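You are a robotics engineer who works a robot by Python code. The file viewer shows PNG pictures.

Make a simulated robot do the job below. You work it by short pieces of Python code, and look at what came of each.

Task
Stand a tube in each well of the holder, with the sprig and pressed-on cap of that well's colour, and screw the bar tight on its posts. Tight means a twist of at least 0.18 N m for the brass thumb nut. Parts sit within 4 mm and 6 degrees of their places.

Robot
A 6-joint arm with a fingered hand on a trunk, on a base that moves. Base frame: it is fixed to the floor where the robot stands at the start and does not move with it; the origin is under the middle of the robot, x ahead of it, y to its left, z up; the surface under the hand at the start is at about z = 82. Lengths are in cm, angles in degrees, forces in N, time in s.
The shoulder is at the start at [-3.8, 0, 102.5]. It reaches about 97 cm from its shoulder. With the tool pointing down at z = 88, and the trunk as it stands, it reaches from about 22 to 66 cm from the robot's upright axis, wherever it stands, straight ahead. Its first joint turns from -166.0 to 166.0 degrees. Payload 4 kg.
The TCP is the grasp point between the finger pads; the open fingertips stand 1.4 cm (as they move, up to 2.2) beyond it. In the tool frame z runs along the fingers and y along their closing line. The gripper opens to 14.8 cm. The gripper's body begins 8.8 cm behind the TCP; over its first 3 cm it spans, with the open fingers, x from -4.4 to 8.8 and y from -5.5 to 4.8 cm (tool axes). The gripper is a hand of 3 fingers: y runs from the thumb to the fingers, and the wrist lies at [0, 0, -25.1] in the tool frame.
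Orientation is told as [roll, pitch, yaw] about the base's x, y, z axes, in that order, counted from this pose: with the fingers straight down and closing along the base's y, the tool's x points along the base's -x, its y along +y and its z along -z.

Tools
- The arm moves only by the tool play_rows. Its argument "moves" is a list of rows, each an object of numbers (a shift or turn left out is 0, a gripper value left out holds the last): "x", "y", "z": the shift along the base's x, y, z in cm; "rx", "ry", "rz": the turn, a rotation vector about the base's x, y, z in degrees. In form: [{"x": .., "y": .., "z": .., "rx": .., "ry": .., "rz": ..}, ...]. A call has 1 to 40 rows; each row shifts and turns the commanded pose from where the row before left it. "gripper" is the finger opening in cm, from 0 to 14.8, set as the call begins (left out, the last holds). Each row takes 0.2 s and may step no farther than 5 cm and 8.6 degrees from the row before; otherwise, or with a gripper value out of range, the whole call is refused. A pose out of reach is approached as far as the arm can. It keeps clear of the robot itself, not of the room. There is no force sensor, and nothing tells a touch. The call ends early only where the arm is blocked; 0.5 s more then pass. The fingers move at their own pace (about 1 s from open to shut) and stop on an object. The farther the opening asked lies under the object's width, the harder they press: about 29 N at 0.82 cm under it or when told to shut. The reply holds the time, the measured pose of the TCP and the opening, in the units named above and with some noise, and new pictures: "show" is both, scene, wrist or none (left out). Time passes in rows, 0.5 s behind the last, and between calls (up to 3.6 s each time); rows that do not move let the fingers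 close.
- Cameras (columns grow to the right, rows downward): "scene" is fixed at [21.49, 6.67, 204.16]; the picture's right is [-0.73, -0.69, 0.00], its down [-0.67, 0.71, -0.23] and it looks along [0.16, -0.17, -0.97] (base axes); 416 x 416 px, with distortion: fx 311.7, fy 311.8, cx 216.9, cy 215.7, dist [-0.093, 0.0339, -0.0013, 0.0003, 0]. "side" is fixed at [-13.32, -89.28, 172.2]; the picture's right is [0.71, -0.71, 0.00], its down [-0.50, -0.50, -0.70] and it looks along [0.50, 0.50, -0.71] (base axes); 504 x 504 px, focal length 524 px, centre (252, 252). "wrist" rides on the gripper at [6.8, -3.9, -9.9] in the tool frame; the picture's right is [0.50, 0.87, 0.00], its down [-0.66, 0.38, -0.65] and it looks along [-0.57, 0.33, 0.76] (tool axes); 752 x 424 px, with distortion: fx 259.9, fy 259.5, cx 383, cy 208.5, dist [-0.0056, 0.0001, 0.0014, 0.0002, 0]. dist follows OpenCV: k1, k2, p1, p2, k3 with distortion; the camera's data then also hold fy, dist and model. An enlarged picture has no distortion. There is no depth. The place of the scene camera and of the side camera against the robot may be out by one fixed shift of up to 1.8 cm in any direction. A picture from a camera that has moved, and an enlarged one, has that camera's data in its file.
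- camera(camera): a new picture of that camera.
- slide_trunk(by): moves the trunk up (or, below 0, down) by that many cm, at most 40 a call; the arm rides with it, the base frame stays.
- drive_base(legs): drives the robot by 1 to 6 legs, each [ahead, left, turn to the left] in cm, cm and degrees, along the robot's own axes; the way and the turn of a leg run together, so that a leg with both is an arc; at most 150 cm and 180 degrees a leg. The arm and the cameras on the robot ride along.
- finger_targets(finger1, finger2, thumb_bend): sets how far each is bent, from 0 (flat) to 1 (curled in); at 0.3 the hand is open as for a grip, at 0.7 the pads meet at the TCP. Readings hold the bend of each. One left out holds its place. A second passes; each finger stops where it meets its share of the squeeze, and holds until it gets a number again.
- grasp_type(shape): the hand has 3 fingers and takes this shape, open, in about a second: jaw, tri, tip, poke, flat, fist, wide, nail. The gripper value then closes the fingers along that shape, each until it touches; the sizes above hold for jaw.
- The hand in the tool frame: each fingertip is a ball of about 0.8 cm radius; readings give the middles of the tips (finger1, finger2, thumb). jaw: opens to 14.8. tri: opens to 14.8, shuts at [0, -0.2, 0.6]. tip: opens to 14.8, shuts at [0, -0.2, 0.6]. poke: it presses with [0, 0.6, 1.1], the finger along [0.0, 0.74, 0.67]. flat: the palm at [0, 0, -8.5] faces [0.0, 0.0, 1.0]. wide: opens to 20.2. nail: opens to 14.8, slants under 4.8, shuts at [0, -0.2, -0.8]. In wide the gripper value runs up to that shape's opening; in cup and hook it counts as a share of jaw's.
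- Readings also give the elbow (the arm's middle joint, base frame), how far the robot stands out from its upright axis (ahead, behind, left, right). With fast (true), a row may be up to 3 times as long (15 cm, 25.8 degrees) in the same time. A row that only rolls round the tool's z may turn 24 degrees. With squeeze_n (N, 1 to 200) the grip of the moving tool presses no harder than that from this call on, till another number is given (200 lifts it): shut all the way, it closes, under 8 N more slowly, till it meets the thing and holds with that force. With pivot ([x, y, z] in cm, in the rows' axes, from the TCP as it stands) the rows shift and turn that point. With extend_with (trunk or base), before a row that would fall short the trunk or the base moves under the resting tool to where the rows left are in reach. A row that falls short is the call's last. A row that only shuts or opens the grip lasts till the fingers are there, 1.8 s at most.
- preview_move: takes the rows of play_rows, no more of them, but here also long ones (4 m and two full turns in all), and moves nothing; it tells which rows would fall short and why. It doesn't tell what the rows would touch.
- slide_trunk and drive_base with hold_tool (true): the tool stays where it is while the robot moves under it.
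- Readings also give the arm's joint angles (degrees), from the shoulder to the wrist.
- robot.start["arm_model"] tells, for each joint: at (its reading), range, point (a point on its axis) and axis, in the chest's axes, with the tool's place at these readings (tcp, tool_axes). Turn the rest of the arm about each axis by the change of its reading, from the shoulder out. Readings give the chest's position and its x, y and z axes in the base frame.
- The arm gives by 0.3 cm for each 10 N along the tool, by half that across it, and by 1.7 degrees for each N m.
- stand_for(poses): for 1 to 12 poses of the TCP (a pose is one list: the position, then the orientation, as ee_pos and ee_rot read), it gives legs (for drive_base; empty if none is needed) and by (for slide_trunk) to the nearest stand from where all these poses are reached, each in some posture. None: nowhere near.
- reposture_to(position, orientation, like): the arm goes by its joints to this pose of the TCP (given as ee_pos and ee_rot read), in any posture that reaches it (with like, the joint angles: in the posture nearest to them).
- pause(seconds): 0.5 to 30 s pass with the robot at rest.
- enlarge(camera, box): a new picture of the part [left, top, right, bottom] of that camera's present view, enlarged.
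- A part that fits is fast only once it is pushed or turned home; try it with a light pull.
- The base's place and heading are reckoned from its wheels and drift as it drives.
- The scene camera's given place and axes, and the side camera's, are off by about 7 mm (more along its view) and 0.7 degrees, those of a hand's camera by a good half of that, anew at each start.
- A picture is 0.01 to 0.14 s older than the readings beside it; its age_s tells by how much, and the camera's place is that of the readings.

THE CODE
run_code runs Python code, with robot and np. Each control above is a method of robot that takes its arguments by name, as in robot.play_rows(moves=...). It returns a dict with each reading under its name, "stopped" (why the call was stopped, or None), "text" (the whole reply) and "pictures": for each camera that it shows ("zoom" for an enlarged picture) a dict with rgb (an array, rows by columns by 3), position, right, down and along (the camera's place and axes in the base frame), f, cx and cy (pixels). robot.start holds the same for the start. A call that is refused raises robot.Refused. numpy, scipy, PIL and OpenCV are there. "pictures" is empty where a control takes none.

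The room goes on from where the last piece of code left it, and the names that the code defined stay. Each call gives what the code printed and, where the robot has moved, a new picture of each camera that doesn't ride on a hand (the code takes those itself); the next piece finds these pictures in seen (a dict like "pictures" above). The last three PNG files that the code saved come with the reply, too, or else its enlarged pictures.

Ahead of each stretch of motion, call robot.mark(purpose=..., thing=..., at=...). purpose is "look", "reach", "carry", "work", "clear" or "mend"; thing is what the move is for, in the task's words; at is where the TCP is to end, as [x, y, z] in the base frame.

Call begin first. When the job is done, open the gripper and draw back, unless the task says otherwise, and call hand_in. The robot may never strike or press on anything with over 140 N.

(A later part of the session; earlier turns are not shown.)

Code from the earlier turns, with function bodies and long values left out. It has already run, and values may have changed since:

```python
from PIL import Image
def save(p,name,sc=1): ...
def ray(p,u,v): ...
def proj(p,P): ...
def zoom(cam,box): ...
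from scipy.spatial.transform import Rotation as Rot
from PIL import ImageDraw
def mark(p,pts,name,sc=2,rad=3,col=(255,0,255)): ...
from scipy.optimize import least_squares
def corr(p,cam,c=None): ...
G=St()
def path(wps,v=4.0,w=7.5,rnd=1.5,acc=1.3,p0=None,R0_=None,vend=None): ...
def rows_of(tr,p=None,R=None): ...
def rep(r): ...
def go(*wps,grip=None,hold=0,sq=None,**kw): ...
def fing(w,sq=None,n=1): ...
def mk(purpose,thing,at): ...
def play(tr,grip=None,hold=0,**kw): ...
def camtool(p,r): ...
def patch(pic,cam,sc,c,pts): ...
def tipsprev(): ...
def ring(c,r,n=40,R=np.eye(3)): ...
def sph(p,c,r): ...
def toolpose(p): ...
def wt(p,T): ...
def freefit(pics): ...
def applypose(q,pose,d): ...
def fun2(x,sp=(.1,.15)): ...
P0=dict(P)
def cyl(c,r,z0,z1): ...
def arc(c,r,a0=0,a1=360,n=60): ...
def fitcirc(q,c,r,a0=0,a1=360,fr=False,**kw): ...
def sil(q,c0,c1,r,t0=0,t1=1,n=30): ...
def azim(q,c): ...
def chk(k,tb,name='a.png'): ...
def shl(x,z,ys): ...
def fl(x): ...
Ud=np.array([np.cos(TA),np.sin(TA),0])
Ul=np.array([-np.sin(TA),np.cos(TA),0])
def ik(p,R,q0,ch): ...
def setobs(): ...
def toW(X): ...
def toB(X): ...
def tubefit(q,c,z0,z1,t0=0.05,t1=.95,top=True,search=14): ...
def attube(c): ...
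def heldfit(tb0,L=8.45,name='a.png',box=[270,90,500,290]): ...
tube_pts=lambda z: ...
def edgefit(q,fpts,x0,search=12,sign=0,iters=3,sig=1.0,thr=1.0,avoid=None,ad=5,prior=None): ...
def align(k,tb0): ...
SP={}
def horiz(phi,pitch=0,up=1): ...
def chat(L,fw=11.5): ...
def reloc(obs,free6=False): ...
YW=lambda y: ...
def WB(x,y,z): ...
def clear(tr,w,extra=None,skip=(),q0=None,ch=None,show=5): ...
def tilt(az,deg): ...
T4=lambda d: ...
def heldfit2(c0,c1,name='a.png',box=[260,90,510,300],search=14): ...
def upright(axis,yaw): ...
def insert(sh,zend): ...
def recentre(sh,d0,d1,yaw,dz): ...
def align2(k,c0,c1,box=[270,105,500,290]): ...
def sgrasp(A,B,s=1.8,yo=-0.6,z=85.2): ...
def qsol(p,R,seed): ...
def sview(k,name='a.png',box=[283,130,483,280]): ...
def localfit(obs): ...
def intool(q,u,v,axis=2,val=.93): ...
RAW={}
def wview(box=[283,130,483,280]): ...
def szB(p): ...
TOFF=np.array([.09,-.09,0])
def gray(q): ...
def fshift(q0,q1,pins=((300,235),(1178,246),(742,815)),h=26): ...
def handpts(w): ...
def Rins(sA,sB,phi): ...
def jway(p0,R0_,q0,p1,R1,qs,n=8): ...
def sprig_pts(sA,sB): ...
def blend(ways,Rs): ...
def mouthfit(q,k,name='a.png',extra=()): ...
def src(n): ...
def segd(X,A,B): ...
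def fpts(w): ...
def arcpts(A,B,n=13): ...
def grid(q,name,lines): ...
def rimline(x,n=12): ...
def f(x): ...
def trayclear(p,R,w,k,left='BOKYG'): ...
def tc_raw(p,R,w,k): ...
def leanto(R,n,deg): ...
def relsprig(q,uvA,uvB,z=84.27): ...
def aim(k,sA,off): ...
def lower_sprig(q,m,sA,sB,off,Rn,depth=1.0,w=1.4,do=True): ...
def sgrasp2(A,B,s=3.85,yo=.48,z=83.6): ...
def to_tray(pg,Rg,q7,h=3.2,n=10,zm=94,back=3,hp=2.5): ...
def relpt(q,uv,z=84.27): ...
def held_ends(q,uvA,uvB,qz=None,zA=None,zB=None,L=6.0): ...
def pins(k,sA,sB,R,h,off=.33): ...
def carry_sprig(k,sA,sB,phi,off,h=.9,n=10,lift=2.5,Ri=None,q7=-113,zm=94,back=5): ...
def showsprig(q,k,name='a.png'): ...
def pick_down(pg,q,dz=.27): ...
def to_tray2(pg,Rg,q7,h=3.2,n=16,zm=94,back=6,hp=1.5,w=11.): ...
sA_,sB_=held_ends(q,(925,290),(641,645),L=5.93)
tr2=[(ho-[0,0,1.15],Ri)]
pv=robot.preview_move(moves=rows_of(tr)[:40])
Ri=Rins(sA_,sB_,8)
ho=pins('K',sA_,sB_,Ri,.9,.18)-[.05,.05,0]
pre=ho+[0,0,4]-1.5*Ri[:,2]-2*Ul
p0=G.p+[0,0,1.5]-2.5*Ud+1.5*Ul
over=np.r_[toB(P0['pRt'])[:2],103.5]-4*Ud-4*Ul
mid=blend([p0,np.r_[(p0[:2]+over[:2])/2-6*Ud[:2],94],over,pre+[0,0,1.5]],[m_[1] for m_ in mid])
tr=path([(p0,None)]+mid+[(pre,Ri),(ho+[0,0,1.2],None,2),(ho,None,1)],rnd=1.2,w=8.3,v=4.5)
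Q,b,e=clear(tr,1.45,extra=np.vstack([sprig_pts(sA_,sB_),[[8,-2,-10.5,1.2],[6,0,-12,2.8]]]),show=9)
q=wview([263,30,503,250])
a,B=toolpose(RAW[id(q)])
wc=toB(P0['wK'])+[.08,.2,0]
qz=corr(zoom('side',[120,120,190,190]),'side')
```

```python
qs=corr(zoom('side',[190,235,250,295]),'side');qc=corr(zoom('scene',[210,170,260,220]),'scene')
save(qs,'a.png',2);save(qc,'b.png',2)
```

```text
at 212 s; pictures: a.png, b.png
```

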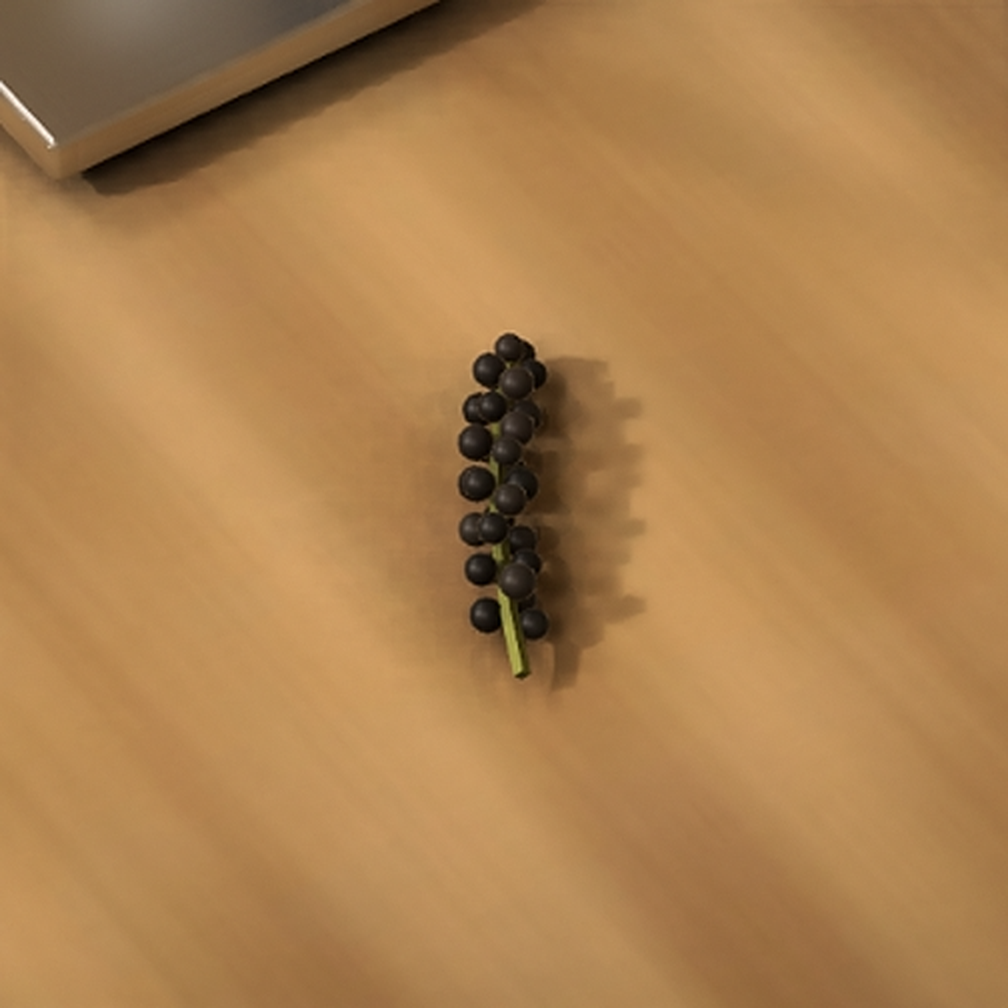

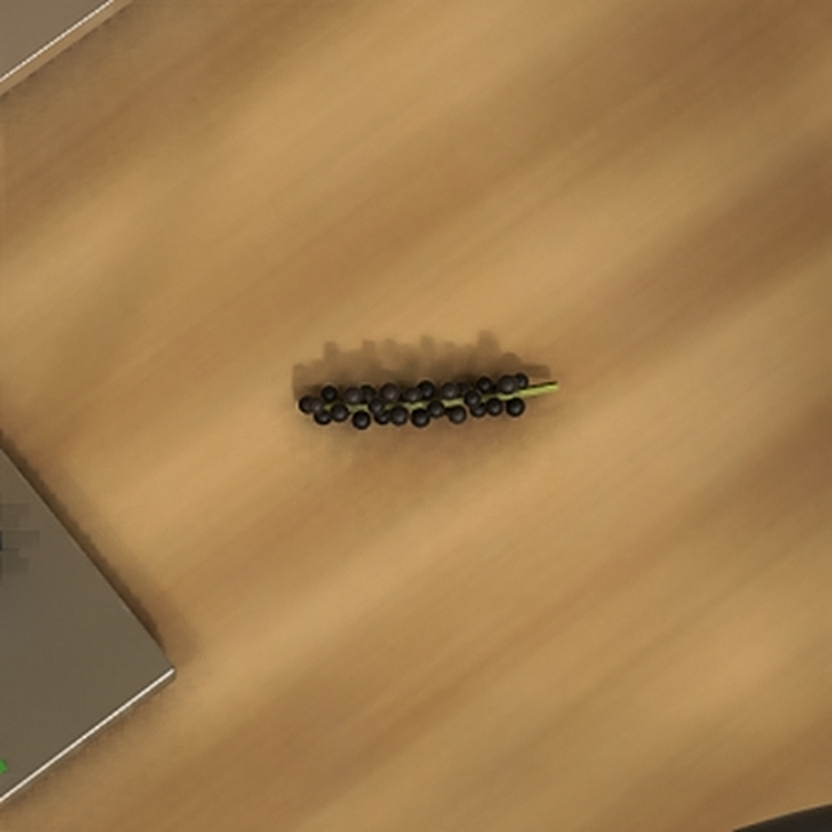

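```python
def tri2(qa,ua,qb,ub):
    so=least_squares(lambda X:np.r_[[np.cross(X-o,d/np.linalg.norm(d)) for o,d in (ray(qa,ua[0]/2,ua[1]/2),ray(qb,ub[0]/2,ub[1]/2))]].ravel(),[44,-25,84]);return so.x,np.sqrt(2*so.cost)
kA,e1=tri2(qs,(521,672),qc,(558,386));kB,e2=tri2(qs,(520,352),qc,(307,404));print(kA,e1,kB,e2,np.linalg.norm(kA-kB))
e=(kB-kA)/np.linalg.norm(kB-kA);n=np.array([-e[1],e[0],0]);n/=np.linalg.norm(n)
def bow(th,N=13):
    t=np.linspace(-3,3,N);return (kA+kB)/2+t[:,None]*e+(.42-t*t/2/10.7)[:,None]*(np.cos(np.radians(th))*n+np.sin(np.radians(th))*np.array([0,0,1.]))
def mk2(q,name):
    im=Image.fromarray(q['rgb']).resize((q['rgb'].shape[1]*2,q['rgb'].shape[0]*2),Image.LANCZOS);d=ImageDraw.Draw(im)
    for th,col in((0,(255,0,0)),(45,(0,255,255)),(90,(255,255,255))):
        for P in bow(th):
            u,v=proj(q,P)*2;d.ellipse([u-1,v-1,u+1,v+1],fill=col)
    c=proj(q,(kA+kB)/2)*2;im.crop((int(c[0]-200),int(c[1]-200),int(c[0]+200),int(c[1]+200))).resize((800,800),Image.LANCZOS).save(name)
mk2(qs,'a.png');mk2(qc,'b.png')
```

```text
[ 39.06 -27.4   83.74] 0.039642846498395334 [ 43.19 -22.93  83.74] 0.031326268421796276 6.084994475545644
at 212 s; pictures: a.png, b.png
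```

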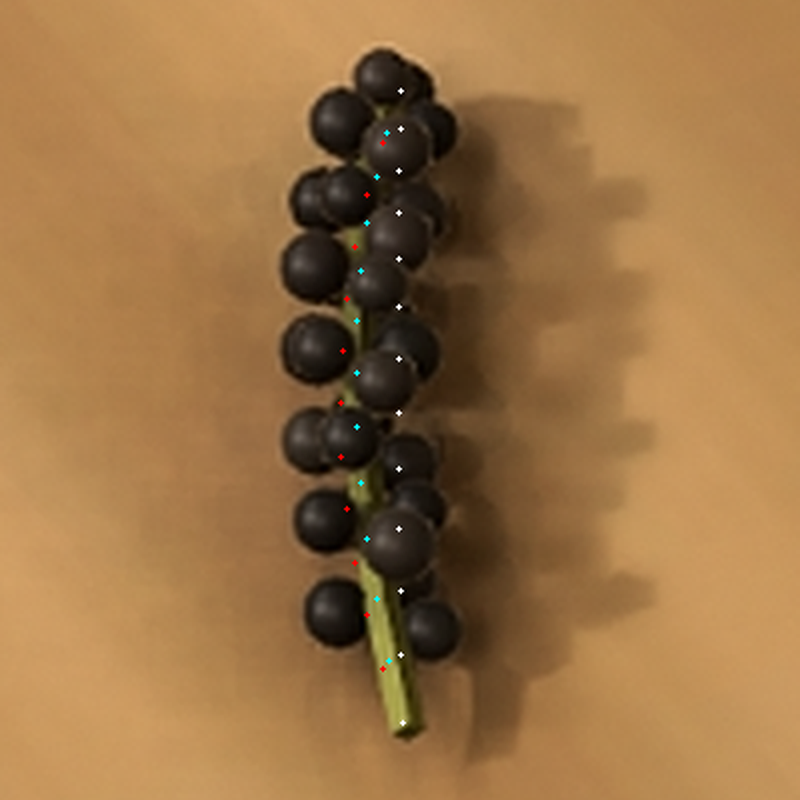

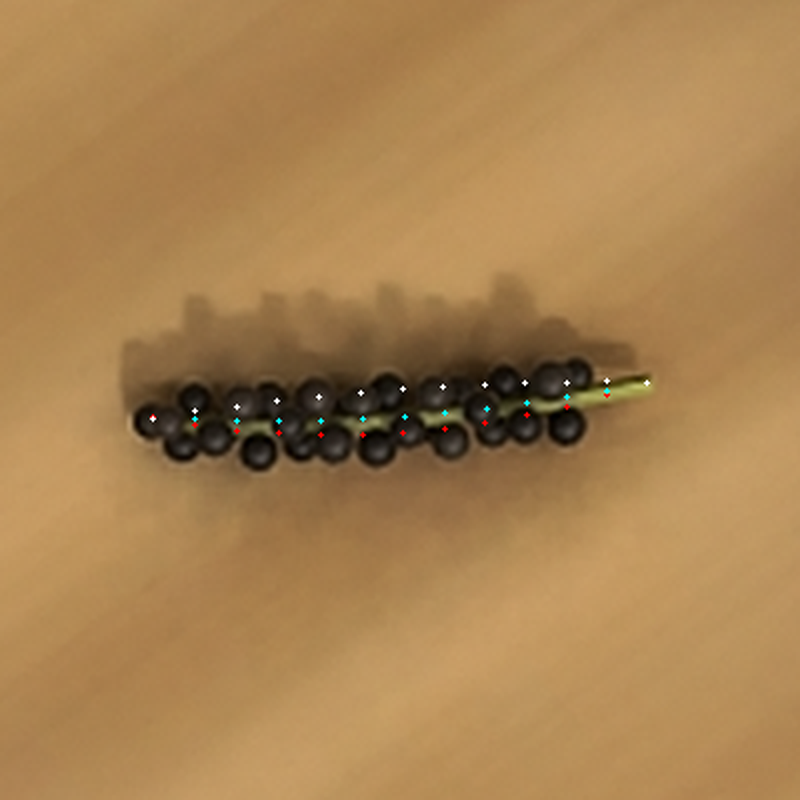

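```python
SP['K']=(kA,kB,None)
pg,Rg,yaw=sgrasp2(toB(kA)+TOFF,toB(kB)+TOFF,s=3.7,yo=.55,z=83.3)
pg=pg-.08*Rg[:,1]
p0=G.p+[0,0,5]-1.5*G.R[:,2]-1*Ul;pre=pg+[0,0,8]
mid,qa,qb=jway(p0,G.R,G.r['joint angles'],pre,Rg,[-10,10,0,110,0,55,-124],14);print(yaw,qb.round())
over=np.r_[toB(P0['pRt'])[:2],104]-6*Ud-2*Ul
mid=blend([p0+[0,0,1],(p0+over)/2+[0,0,2]-2*Ud,over,pre+[0,0,7],pre],[m_[1] for m_ in mid])
tr=path([(G.p+[0,0,2],None,2),(p0,None)]+mid+[(pre,Rg),(pg+[0,0,3.2],None,2)],rnd=1.2,w=8.4,v=4.5)
Q,b,e=clear(tr,2.4,extra=np.array([[8,-2,-10.5,1.2],[6,0,-12,2.8]]),show=9)
pv=robot.preview_move(moves=rows_of(tr)[:40]);print(pv['text'][:60])
```

```text
50.93470467632258 [ -12.    2.    0.  123.   -3.   45. -127.]
26 rows; ikerr 0.00 far 51.3 qmin [ -67.   -0.  102. -131.   37. -127.] qmax [-12.  40. 126.  -3.  88.  63.] dq 13.6 [('studL', (0.93, 0)), ('postL', (1.1, 0)), ('tK', (1.42, 0)), ('table', (3.15, 25)), ('tB', (4.3, 0)), ('tR', (4.5, 0)), ('block', (4.75, 0)), ('postR', (4.86, 23)), ('base', (4.99, 0))]
every row is in reach
fingertips at the last pose, as now be
at 212 s; pictures: scene, side
```

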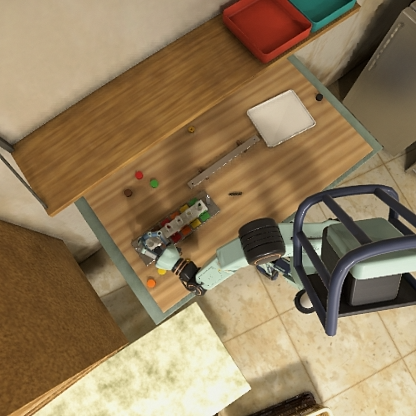

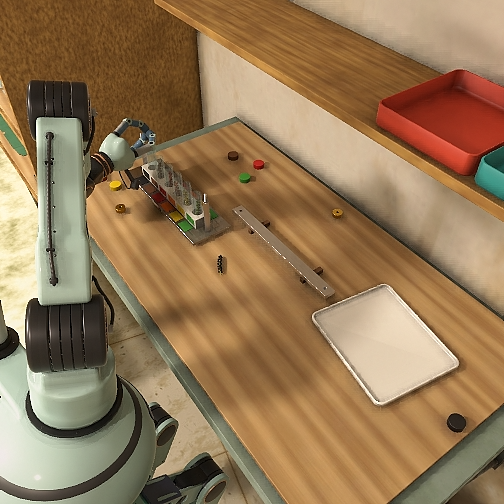

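```python
mk('mend','black sprig',pg)
play(tr,grip=2.4)
q=wview([263,130,503,310])
a,B=toolpose(RAW[id(q)]);e=(kB-kA)/np.linalg.norm(kB-kA);n=np.array([-e[1],e[0],0])
mark(q,toB(bow(40,9))+TOFF+a-G.p,'a.png',rad=3)
```

```text
t 217.5 pos [39.72, -24.64, 86.48] err [ 0.08 -0.14 -0.02] [-0.23  0.19 -0.03] w 2.33 q [-11.9, 7.3, 0.0, 125.5, -4.0, 36.8, -126.0]
at 218 s; pictures: scene, side, a.png
```

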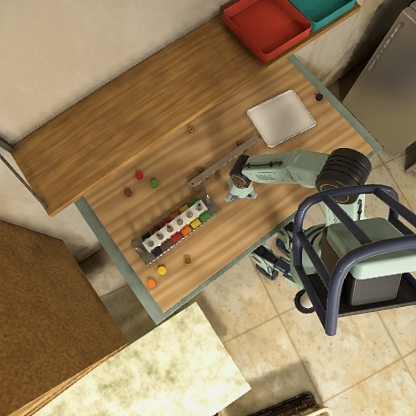

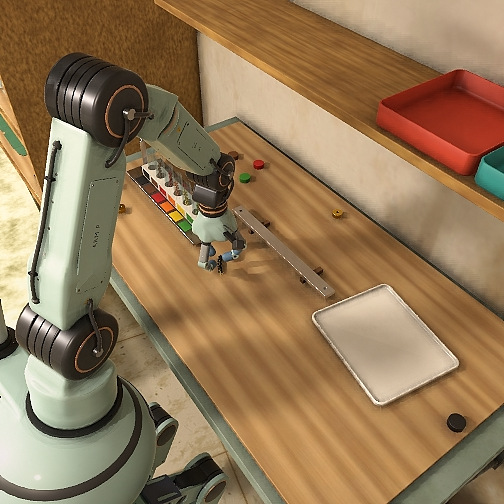

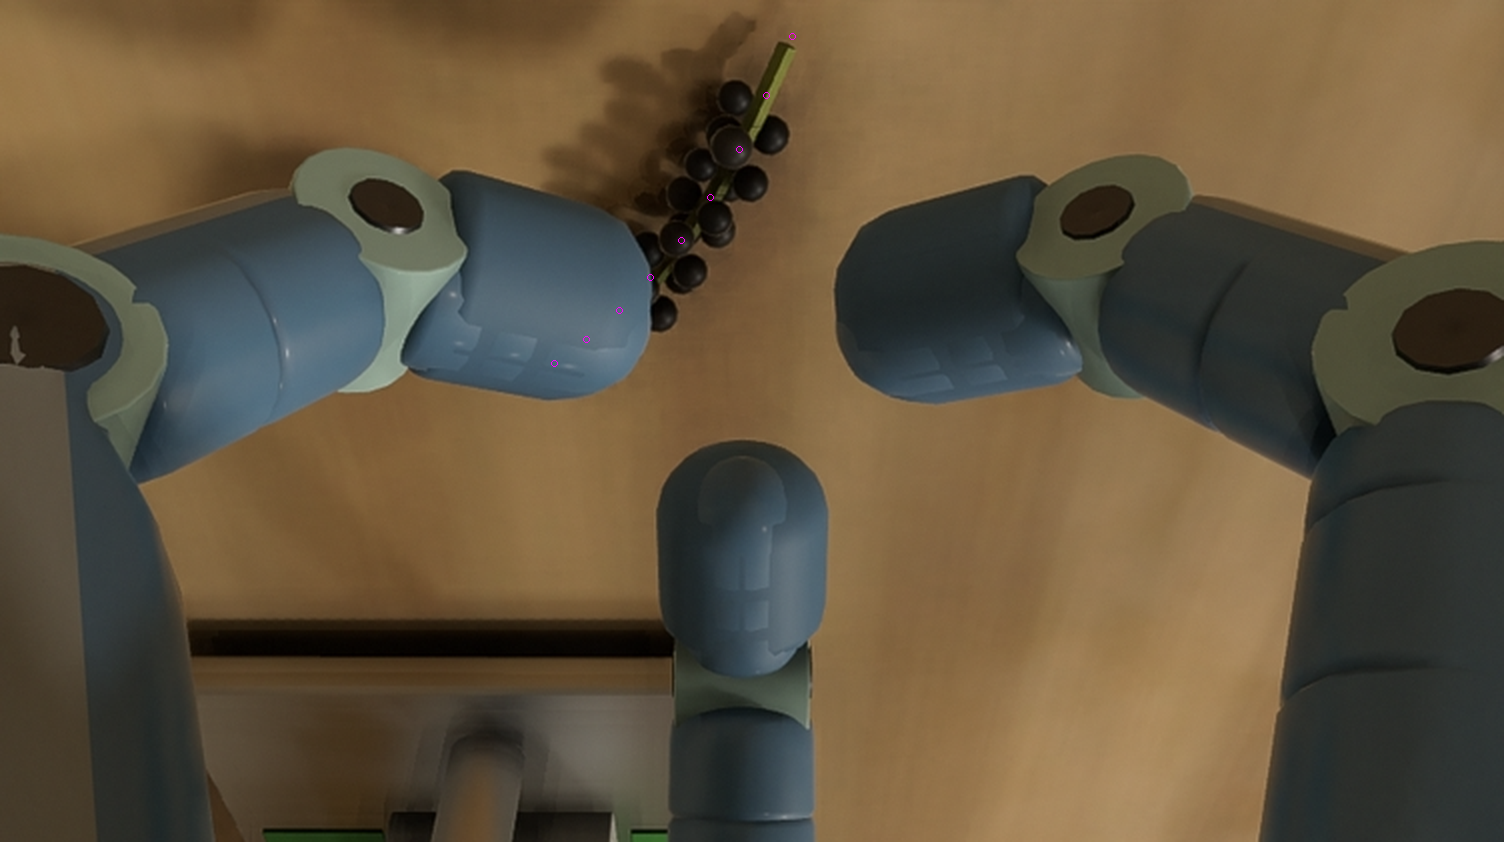

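```python
q1_,sh=pick_down(pg-.05*Rg[:,0],q,dz=.22)
e_=np.array(G.r['ee_pos'])-G.p
if any(abs(s_[0])+abs(s_[1])>0 for s_ in sh) or e_[2]>.18:
    fing(0,sq=5)
    play([(G.p+[0,0,.8*i],G.R) for i in range(1,5)])
    print(G.r['fingertips'])
    q=wview();save(q,'a.png',2)
    qz=corr(zoom('side',[190,220,250,280]),'side');save(qz,'b.png',2)
```

```text
t 218.9 pos [39.95, -24.5, 83.14] err [ 0.28 -0.03  0.06] [-0.22  0.05 -0.03] w 2.35 q [-11.7, 11.7, 0.0, 126.2, -4.5, 31.6, -125.4]  
finger shift [(0, 0, 0.86), (0, 0, 0.74), (1, 0, 0.99)]
t 219.6 pos [39.94, -24.49, 83.12] err [ 0.27 -0.02  0.04] [-0.3   0.11 -0.03] w 1.77 q [-11.7, 11.7, 0.0, 126.2, -4.5, 31.6, -125.4]  
t 220.8 pos [39.89, -24.5, 86.18] err [ 0.22 -0.03 -0.1 ] [-0.3   0.11 -0.03] w 1.45 q [-11.9, 7.7, 0.0, 125.3, -4.1, 36.6, -125.9]  
[[1.22, 0.75, -0.96], [-1.16, 0.73, -0.88], [-0.02, -1.5, -0.86]]
at 221 s; pictures: scene, side, c.png, a.png, b.png
```

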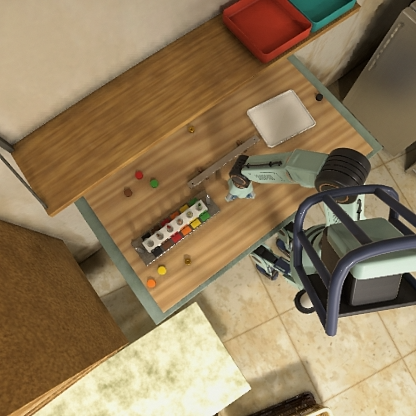

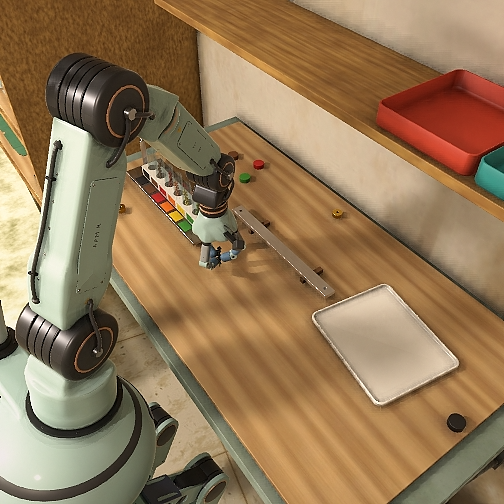

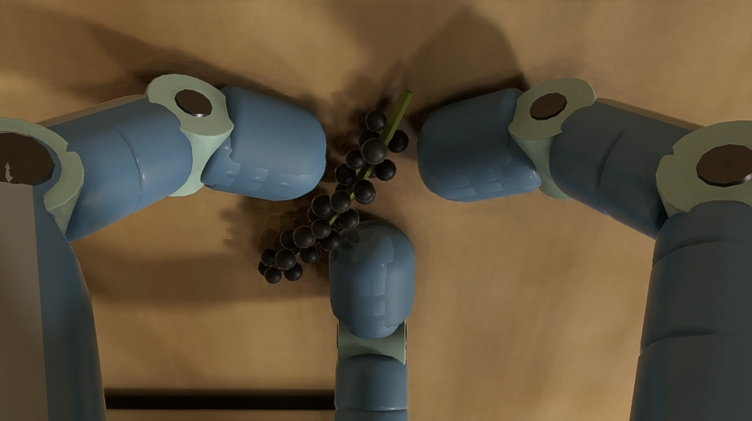

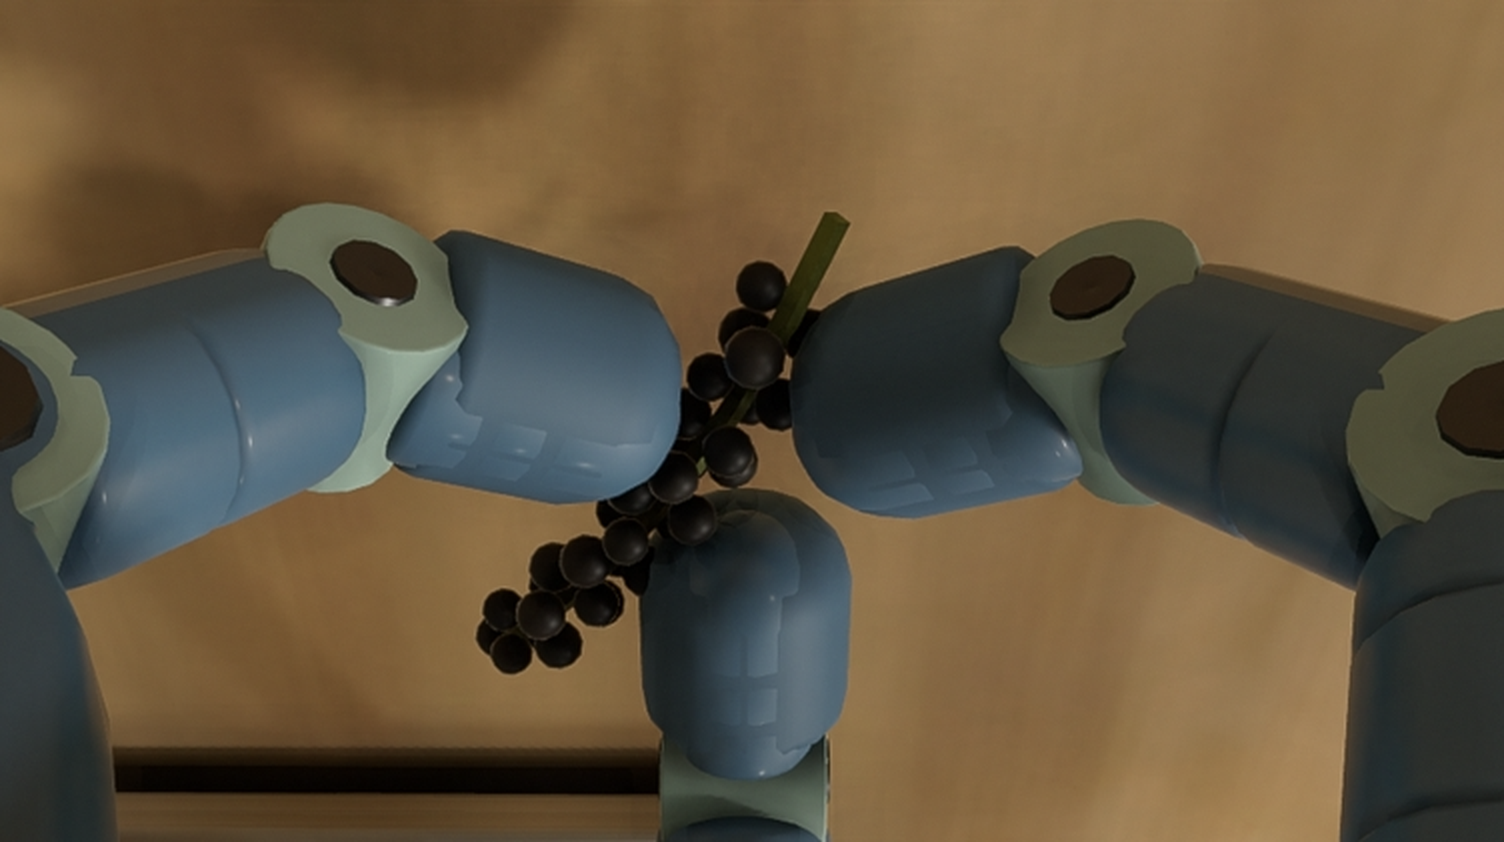

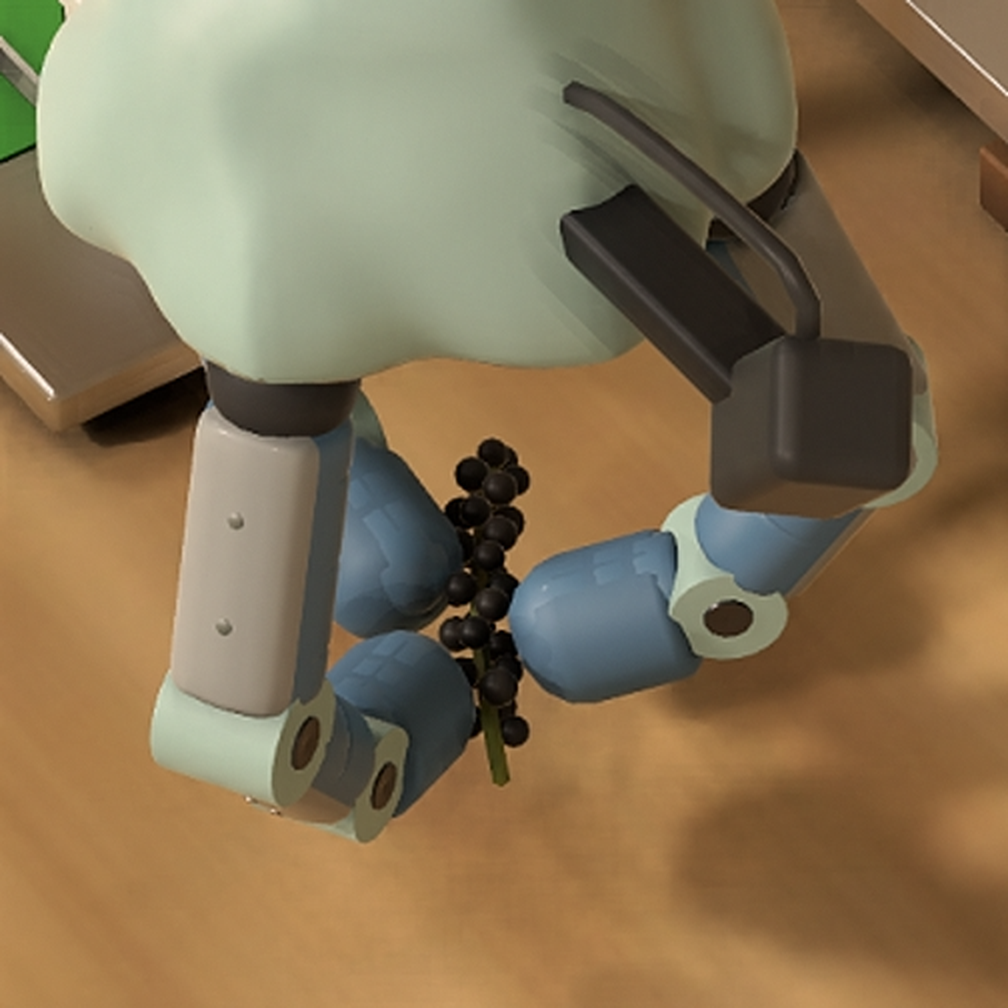

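```python
sA_,sB_=held_ends(q,(500,632),(838,217),qz,(498,460),(501,780),L=5.97)
for phi in(-12,-6,0,8,16):
    for roll in(-8,0,8):
        R_=Rins(sA_,sB_,phi);R_=Rot.from_rotvec(R_[:,2]*np.radians(roll)).as_matrix()@R_
        p_=pins('K',sA_,sB_,R_,-.15,-.1)-[.1,.2,0];Q_,b_,e_=clear([(p_,R_)],2.3,q0=[-60,45,0,100,-118,89,-120],show=0)
        print(phi,roll,Q_[0].round(),{k:b_[k][0] for k in('postL','studL','tK','tB','tR')})
```

```text
A [-3.3  -0.93 -0.6 ] B [ 2.62 -0.63 -0.65] L 5.93 shift [-0.32  0.2   0.08] cost 7.8
-12 -8 [ -63.   48.    0.   91. -108.   88. -138.] {'postL': 0.82, 'studL': -0.49, 'tK': 0.42, 'tB': -0.18, 'tR': 3.95}
-12 0 [ -63.   48.    0.   92. -108.   88. -129.] {'postL': 1.38, 'studL': -0.13, 'tK': 0.31, 'tB': -0.22, 'tR': 4.06}
-12 8 [ -63.   47.    0.   93. -108.   88. -121.] {'postL': 1.91, 'studL': 0.43, 'tK': 0.24, 'tB': -0.18, 'tR': 4.18}
-6 -8 [ -62.   45.    0.   97. -114.   85. -135.] {'postL': 0.9, 'studL': -0.11, 'tK': 0.42, 'tB': -0.39, 'tR': 3.37}
-6 0 [ -62.   45.    0.   98. -114.   85. -126.] {'postL': 1.45, 'studL': 0.15, 'tK': 0.31, 'tB': -0.44, 'tR': 3.56}
-6 8 [ -62.   45.    0.   99. -114.   86. -117.] {'postL': 1.98, 'studL': 0.63, 'tK': 0.24, 'tB': -0.4, 'tR': 3.82}
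0 -8 [ -61.   43.    0.  102. -120.   83. -131.] {'postL': 1.05, 'studL': 0.29, 'tK': 0.42, 'tB': -0.7, 'tR': 2.81}
0 0 [ -61.   43.    0.  103. -120.   83. -123.] {'postL': 1.57, 'studL': 0.48, 'tK': 0.31, 'tB': -0.67, 'tR': 3.02}
0 8 [ -60.   42.    0.  104. -121.   83. -114.] {'postL': 2.09, 'studL': 0.88, 'tK': 0.24, 'tB': -0.59, 'tR': 3.3}
8 -8 [ -59.   40.    0.  108. -129.   80. -127.] {'postL': 1.33, 'studL': 0.83, 'tK': 0.42, 'tB': -1.05, 'tR': 2.13}
8 0 [ -58.   40.    0.  109. -130.   80. -118.] {'postL': 1.8, 'studL': 0.96, 'tK': 0.31, 'tB': -1.04, 'tR': 2.35}
8 8 [ -58.   40.    0.  110. -130.   80. -110.] {'postL': 2.28, 'studL': 1.25, 'tK': 0.24, 'tB': -0.91, 'tR': 2.65}
16 -8 [ -56.   38.    0.  113. -140.   78. -122.] {'postL': 1.7, 'studL': 1.37, 'tK': 0.42, 'tB': -1.05, 'tR': 1.56}
16 0 [ -55.   38.    0.  114. -141.   78. -114.] {'postL': 2.1, 'studL': 1.44, 'tK': 0.31, 'tB': -1.05, 'tR': 1.78}
16 8 [ -55.   38.    0.  114. -141.   78. -105.] {'postL': 2.52, 'studL': 1.66, 'tK': 0.23, 'tB': -1.05, 'tR': 2.09}
at 221 s; pictures: none, as the robot has not moved
```

```python
sA_,sB_=sA_+[.08,-.03,-.06],sB_+[.05,-.02,-.06]
R_=Rins(sA_,sB_,-12);Ri=Rot.from_rotvec(R_[:,2]*np.radians(6)).as_matrix()@R_
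clear([(pins('K',sA_,sB_,Ri,-.1,-.3)-[.1,.2,0],Ri)],2.2,q0=[-60,45,0,100,-118,89,-120])
ho=pins('K',sA_,sB_,Ri,.9,-.3)-[.05,.05,0];pre=ho+[0,0,4]-1.5*Ri[:,2]-1.5*Ul
p0=G.p+[0,0,8]-1*Ud
mid,qa,qb=jway(p0,G.R,G.r['joint angles'],pre,Ri,[-63,45,0,95,-108,88,-122],10)
over=np.r_[toB(P0['pRt'])[:2],103]-5*Ud-3*Ul
mid=blend([p0,over,(over+pre)/2+[0,0,1],pre+[0,0,1]],[m_[1] for m_ in mid])
tr=path([(p0,None)]+mid+[(pre,Ri),(ho+[0,0,1.2],None,2),(ho,None,1)],rnd=1.2,w=7.5,v=4.)
Q,b,e=clear(tr,1.45,extra=sprig_pts(sA_,sB_),show=9)
assert len(tr)<=40 and b['shelf'][0]>1.8 and b['studR'][0]>1.5 and b['studL'][0]>.5
mk('carry','black sprig',ho-[0,0,1.0])
play(tr)
q,m,st=aim('K',sA_,-.3)
```

```text
1 rows; ikerr 0.00 far 55.3 qmin [ -63.   48.   92. -108.   88. -123.] qmax [ -63.   48.   92. -108.   88. -123.] dq 0 [('tB', (-0.06, 0)), ('tK', (0.09, 0)), ('studL', (0.14, 0)), ('postL', (1.71, 0)), ('block', (2.4, 0))]
26 rows; ikerr 0.00 far 55.7 qmin [ -65.   -1.   91. -108.   38. -134.] qmax [ -12.   47.  125.   -3.   91. -123.] dq 7.2 [('tK', (0.4, 25)), ('tB', (0.42, 25)), ('studL', (0.94, 25)), ('postL', (2.71, 25)), ('block', (3.61, 25)), ('table', (3.87, 0)), ('tR', (4.6, 25)), ('postR', (5.25, 0)), ('studR', (5.67, 0))]
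t 226.4 pos [50.96, 12.19, 97.04] err [ 0.13  0.01 -0.04] [ 0.08 -0.41  0.1 ] w 1.43 q [-62.8, 46.8, 0.0, 91.8, -108.2, 88.3, -124.2]  
mouth [50.45 13.2  93.07] [ 0.16  0.27  0.07 -0.07  0.04] 0.26 0.78
stem [50.45 13.13 93.9 ] d [-0.01  0.07 -0.83]
at 226 s; pictures: scene, side, a.png
```

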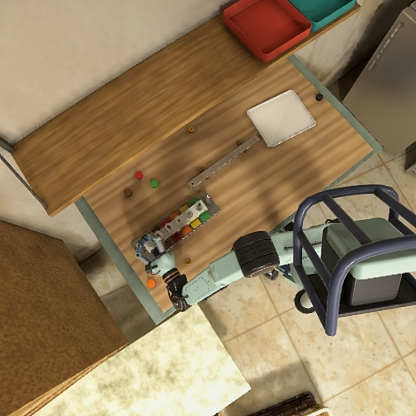

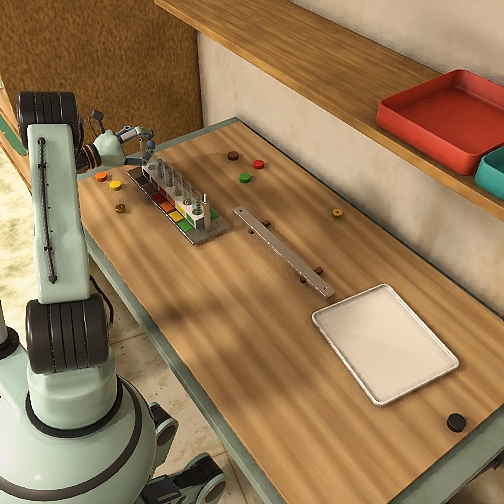

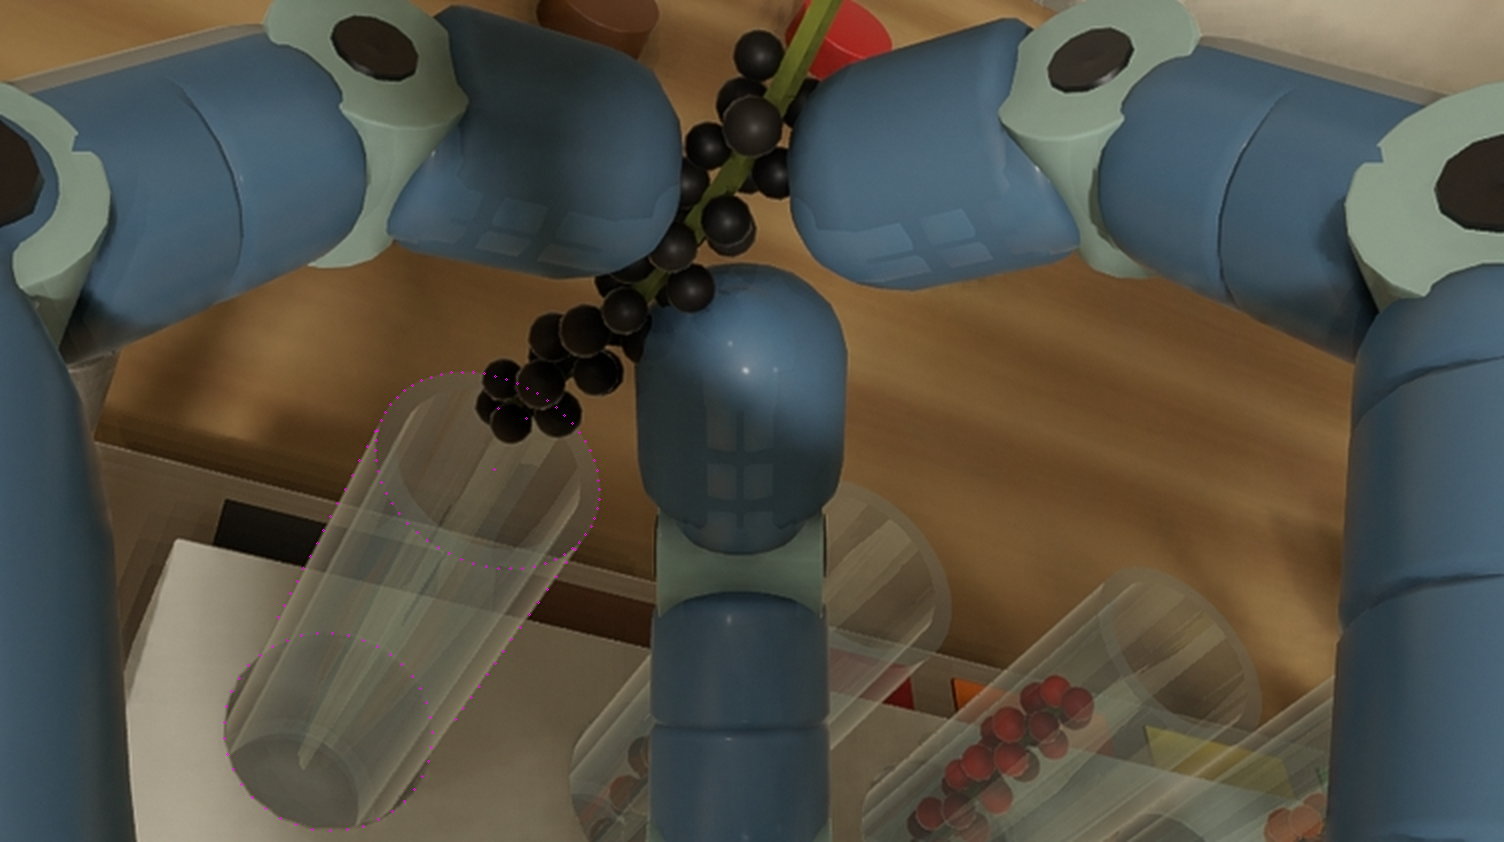

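```python
tr=lower_sprig(q,m,sA_+[0,0,-.08],sB_,-.28,G.R,depth=.08)
q_=wview([283,170,483,320]);save(q_,'b.png',1)
mk('clear','black sprig',G.p)
fing(2.2)
q=wview([283,170,483,320]);save(q,'a.png',1)
qz=corr(zoom('side',[135,140,225,230]),'side');save(qz,'c.png',2)
```

```text
2 rows; ikerr 0.00 far 55.6 qmin [ -63.   47.   92. -108.   88. -124.] qmax [ -63.   48.   92. -108.   88. -124.] dq 0.6 [('tK', (-0.03, 1)), ('studL', (0.24, 1)), ('tB', (0.25, 1)), ('postL', (1.81, 1))]
1 rows; ikerr 0.00 far 55.6 qmin [ -63.   48.   92. -108.   88. -124.] qmax [ -63.   48.   92. -108.   88. -124.] dq 0 [('studL', (-0.07, 0)), ('tK', (-0.06, 0)), ('tB', (0.05, 0))]
t 227.1 pos [51.07, 12.07, 96.31] err [ 0.15 -0.15  0.14] [ 0.08 -0.39  0.1 ] w 1.43 q [-62.5, 47.7, 0.0, 91.7, -108.3, 88.3, -123.5]  
t 228.1 pos [51.06, 12.07, 96.31] err [ 0.14 -0.15  0.14] [ 0.09 -0.36 -0.1 ] w 2.08 q [-62.5, 47.7, 0.0, 91.7, -108.3, 88.3, -123.5]
at 228 s; pictures: scene, side, b.png, a.png, c.png
```

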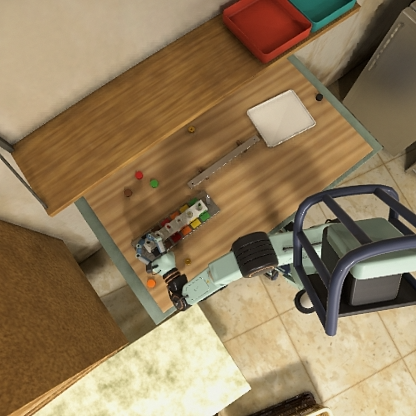

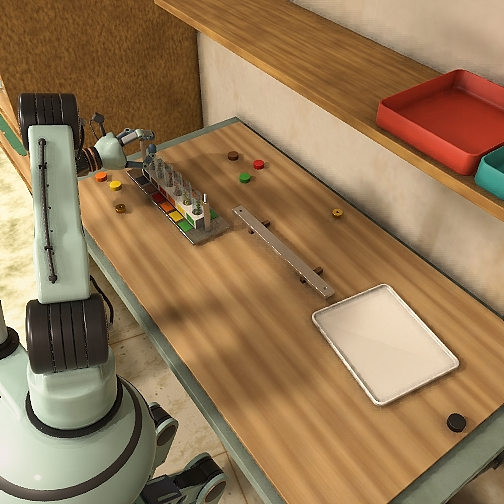

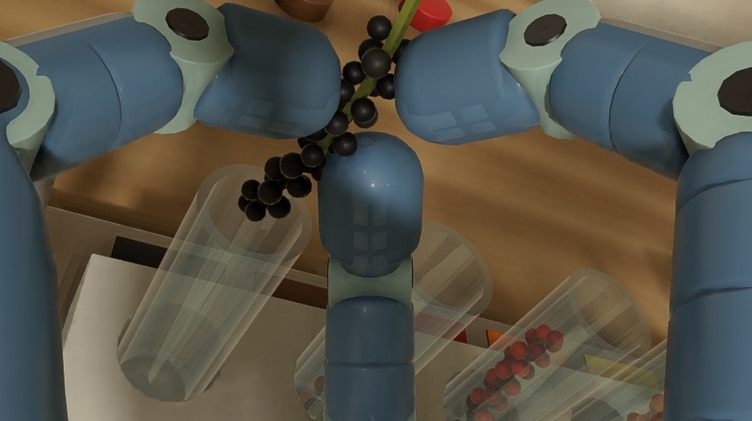

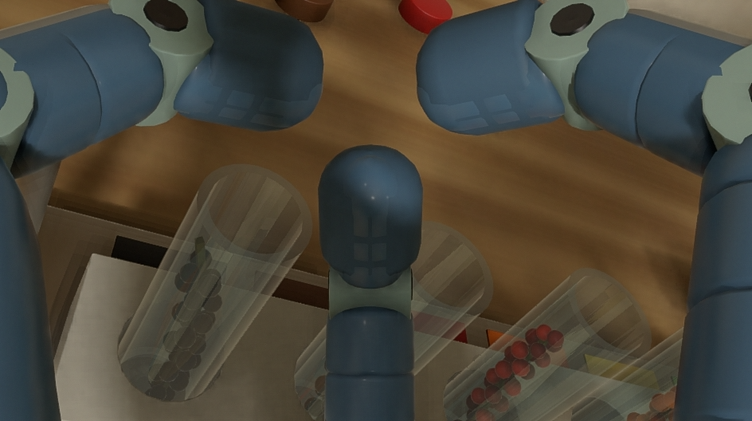

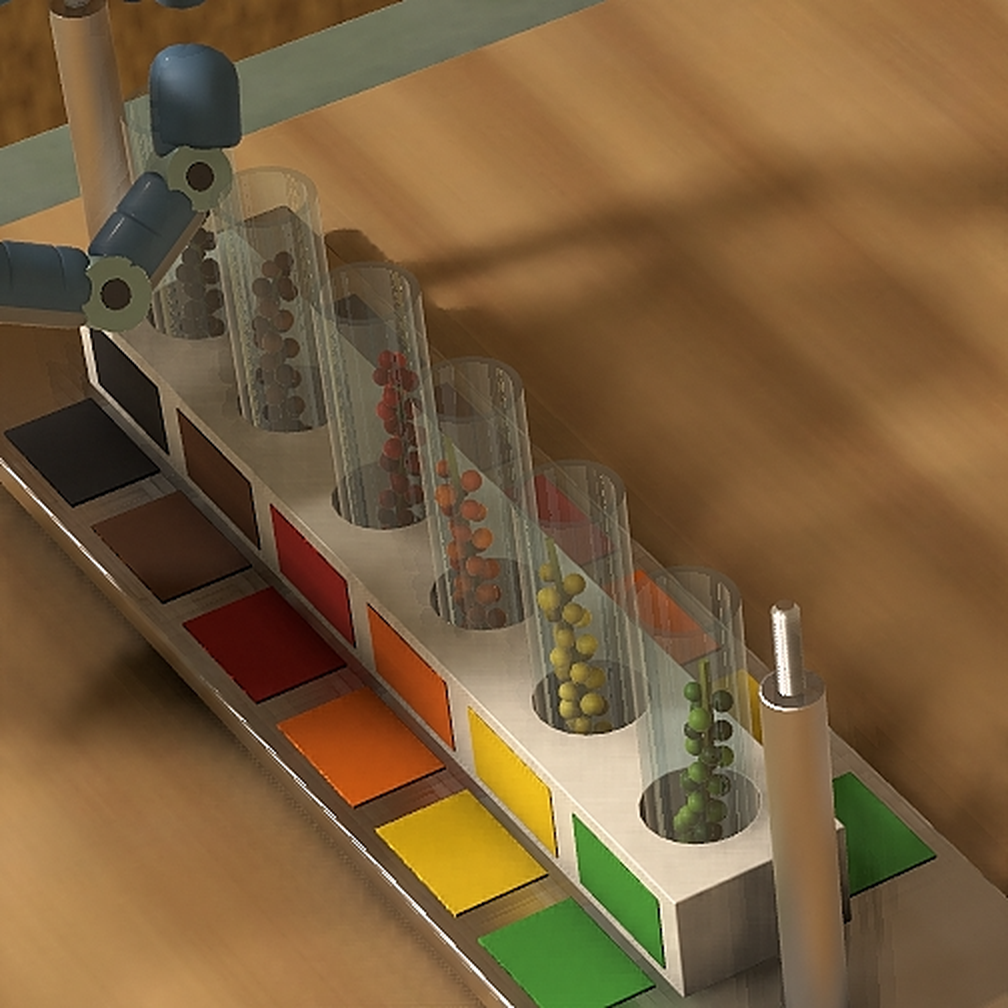

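```python
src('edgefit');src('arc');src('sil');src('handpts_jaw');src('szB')
qs=corr(zoom('side',[440,405,472,437]),'side');qc=corr(zoom('scene',[305,83,333,111]),'scene')
def capmodel(q,c,r=1.55,h=1.25,n=48):
    o=np.array(q['position']);az=np.degrees(np.arctan2(o[1]-c[1],o[0]-c[0]))
    A1,B1=arc(c,r,n=n);A2,B2=arc([c[0],c[1],c[2]-h],r,az-75,az+75,n=n//2)
    return np.vstack([A1,A2]),np.vstack([B1,B2])
c=np.array([44.05,-83.35,84.58])
mark(qs,capmodel(qs,c)[0],'a.png',rad=2);mark(qc,capmodel(qc,c)[0],'b.png',rad=2)
```

```text
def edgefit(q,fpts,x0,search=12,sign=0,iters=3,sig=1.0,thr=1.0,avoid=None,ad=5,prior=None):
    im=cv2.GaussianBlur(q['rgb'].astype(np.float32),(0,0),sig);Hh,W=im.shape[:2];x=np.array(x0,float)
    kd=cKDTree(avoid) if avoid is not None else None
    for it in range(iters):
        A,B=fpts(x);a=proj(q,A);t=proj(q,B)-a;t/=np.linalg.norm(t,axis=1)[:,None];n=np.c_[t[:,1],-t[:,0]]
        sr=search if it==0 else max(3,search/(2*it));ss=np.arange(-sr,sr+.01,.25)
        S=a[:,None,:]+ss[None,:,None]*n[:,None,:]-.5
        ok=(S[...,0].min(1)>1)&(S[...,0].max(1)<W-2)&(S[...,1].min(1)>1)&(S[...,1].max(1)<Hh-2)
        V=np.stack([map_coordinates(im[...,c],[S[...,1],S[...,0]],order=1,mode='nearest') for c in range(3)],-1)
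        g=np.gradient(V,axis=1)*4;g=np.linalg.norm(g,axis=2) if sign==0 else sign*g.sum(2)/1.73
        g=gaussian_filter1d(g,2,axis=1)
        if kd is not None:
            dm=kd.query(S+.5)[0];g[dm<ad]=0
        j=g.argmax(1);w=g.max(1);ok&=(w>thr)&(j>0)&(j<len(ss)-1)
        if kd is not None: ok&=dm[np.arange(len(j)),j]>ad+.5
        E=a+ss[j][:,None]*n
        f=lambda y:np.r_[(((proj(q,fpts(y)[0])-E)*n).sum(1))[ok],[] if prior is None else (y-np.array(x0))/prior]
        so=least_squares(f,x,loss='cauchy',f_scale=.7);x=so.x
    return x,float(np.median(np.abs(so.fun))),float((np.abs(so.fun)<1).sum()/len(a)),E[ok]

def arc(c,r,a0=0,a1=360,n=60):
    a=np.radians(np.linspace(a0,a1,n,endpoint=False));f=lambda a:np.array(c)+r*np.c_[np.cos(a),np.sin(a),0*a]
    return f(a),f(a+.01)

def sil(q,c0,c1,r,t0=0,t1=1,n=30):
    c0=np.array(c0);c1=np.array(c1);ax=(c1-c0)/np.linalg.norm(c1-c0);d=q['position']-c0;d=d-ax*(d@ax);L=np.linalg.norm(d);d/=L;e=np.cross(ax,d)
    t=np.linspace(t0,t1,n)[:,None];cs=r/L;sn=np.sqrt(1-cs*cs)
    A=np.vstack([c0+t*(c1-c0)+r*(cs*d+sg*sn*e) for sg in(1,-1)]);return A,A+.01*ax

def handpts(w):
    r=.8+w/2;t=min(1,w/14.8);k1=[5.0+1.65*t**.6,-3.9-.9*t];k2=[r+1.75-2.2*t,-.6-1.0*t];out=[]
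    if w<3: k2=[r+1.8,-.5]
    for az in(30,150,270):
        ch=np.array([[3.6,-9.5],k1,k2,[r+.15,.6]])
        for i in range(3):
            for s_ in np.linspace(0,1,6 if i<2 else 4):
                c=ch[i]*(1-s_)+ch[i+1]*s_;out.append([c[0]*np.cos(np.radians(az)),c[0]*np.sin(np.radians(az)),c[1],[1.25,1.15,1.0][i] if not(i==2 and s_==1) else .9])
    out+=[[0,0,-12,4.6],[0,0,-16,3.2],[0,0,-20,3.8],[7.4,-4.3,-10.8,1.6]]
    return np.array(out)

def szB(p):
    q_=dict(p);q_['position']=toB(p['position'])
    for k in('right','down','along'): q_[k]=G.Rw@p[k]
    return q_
at 228 s; pictures: a.png, b.png
```

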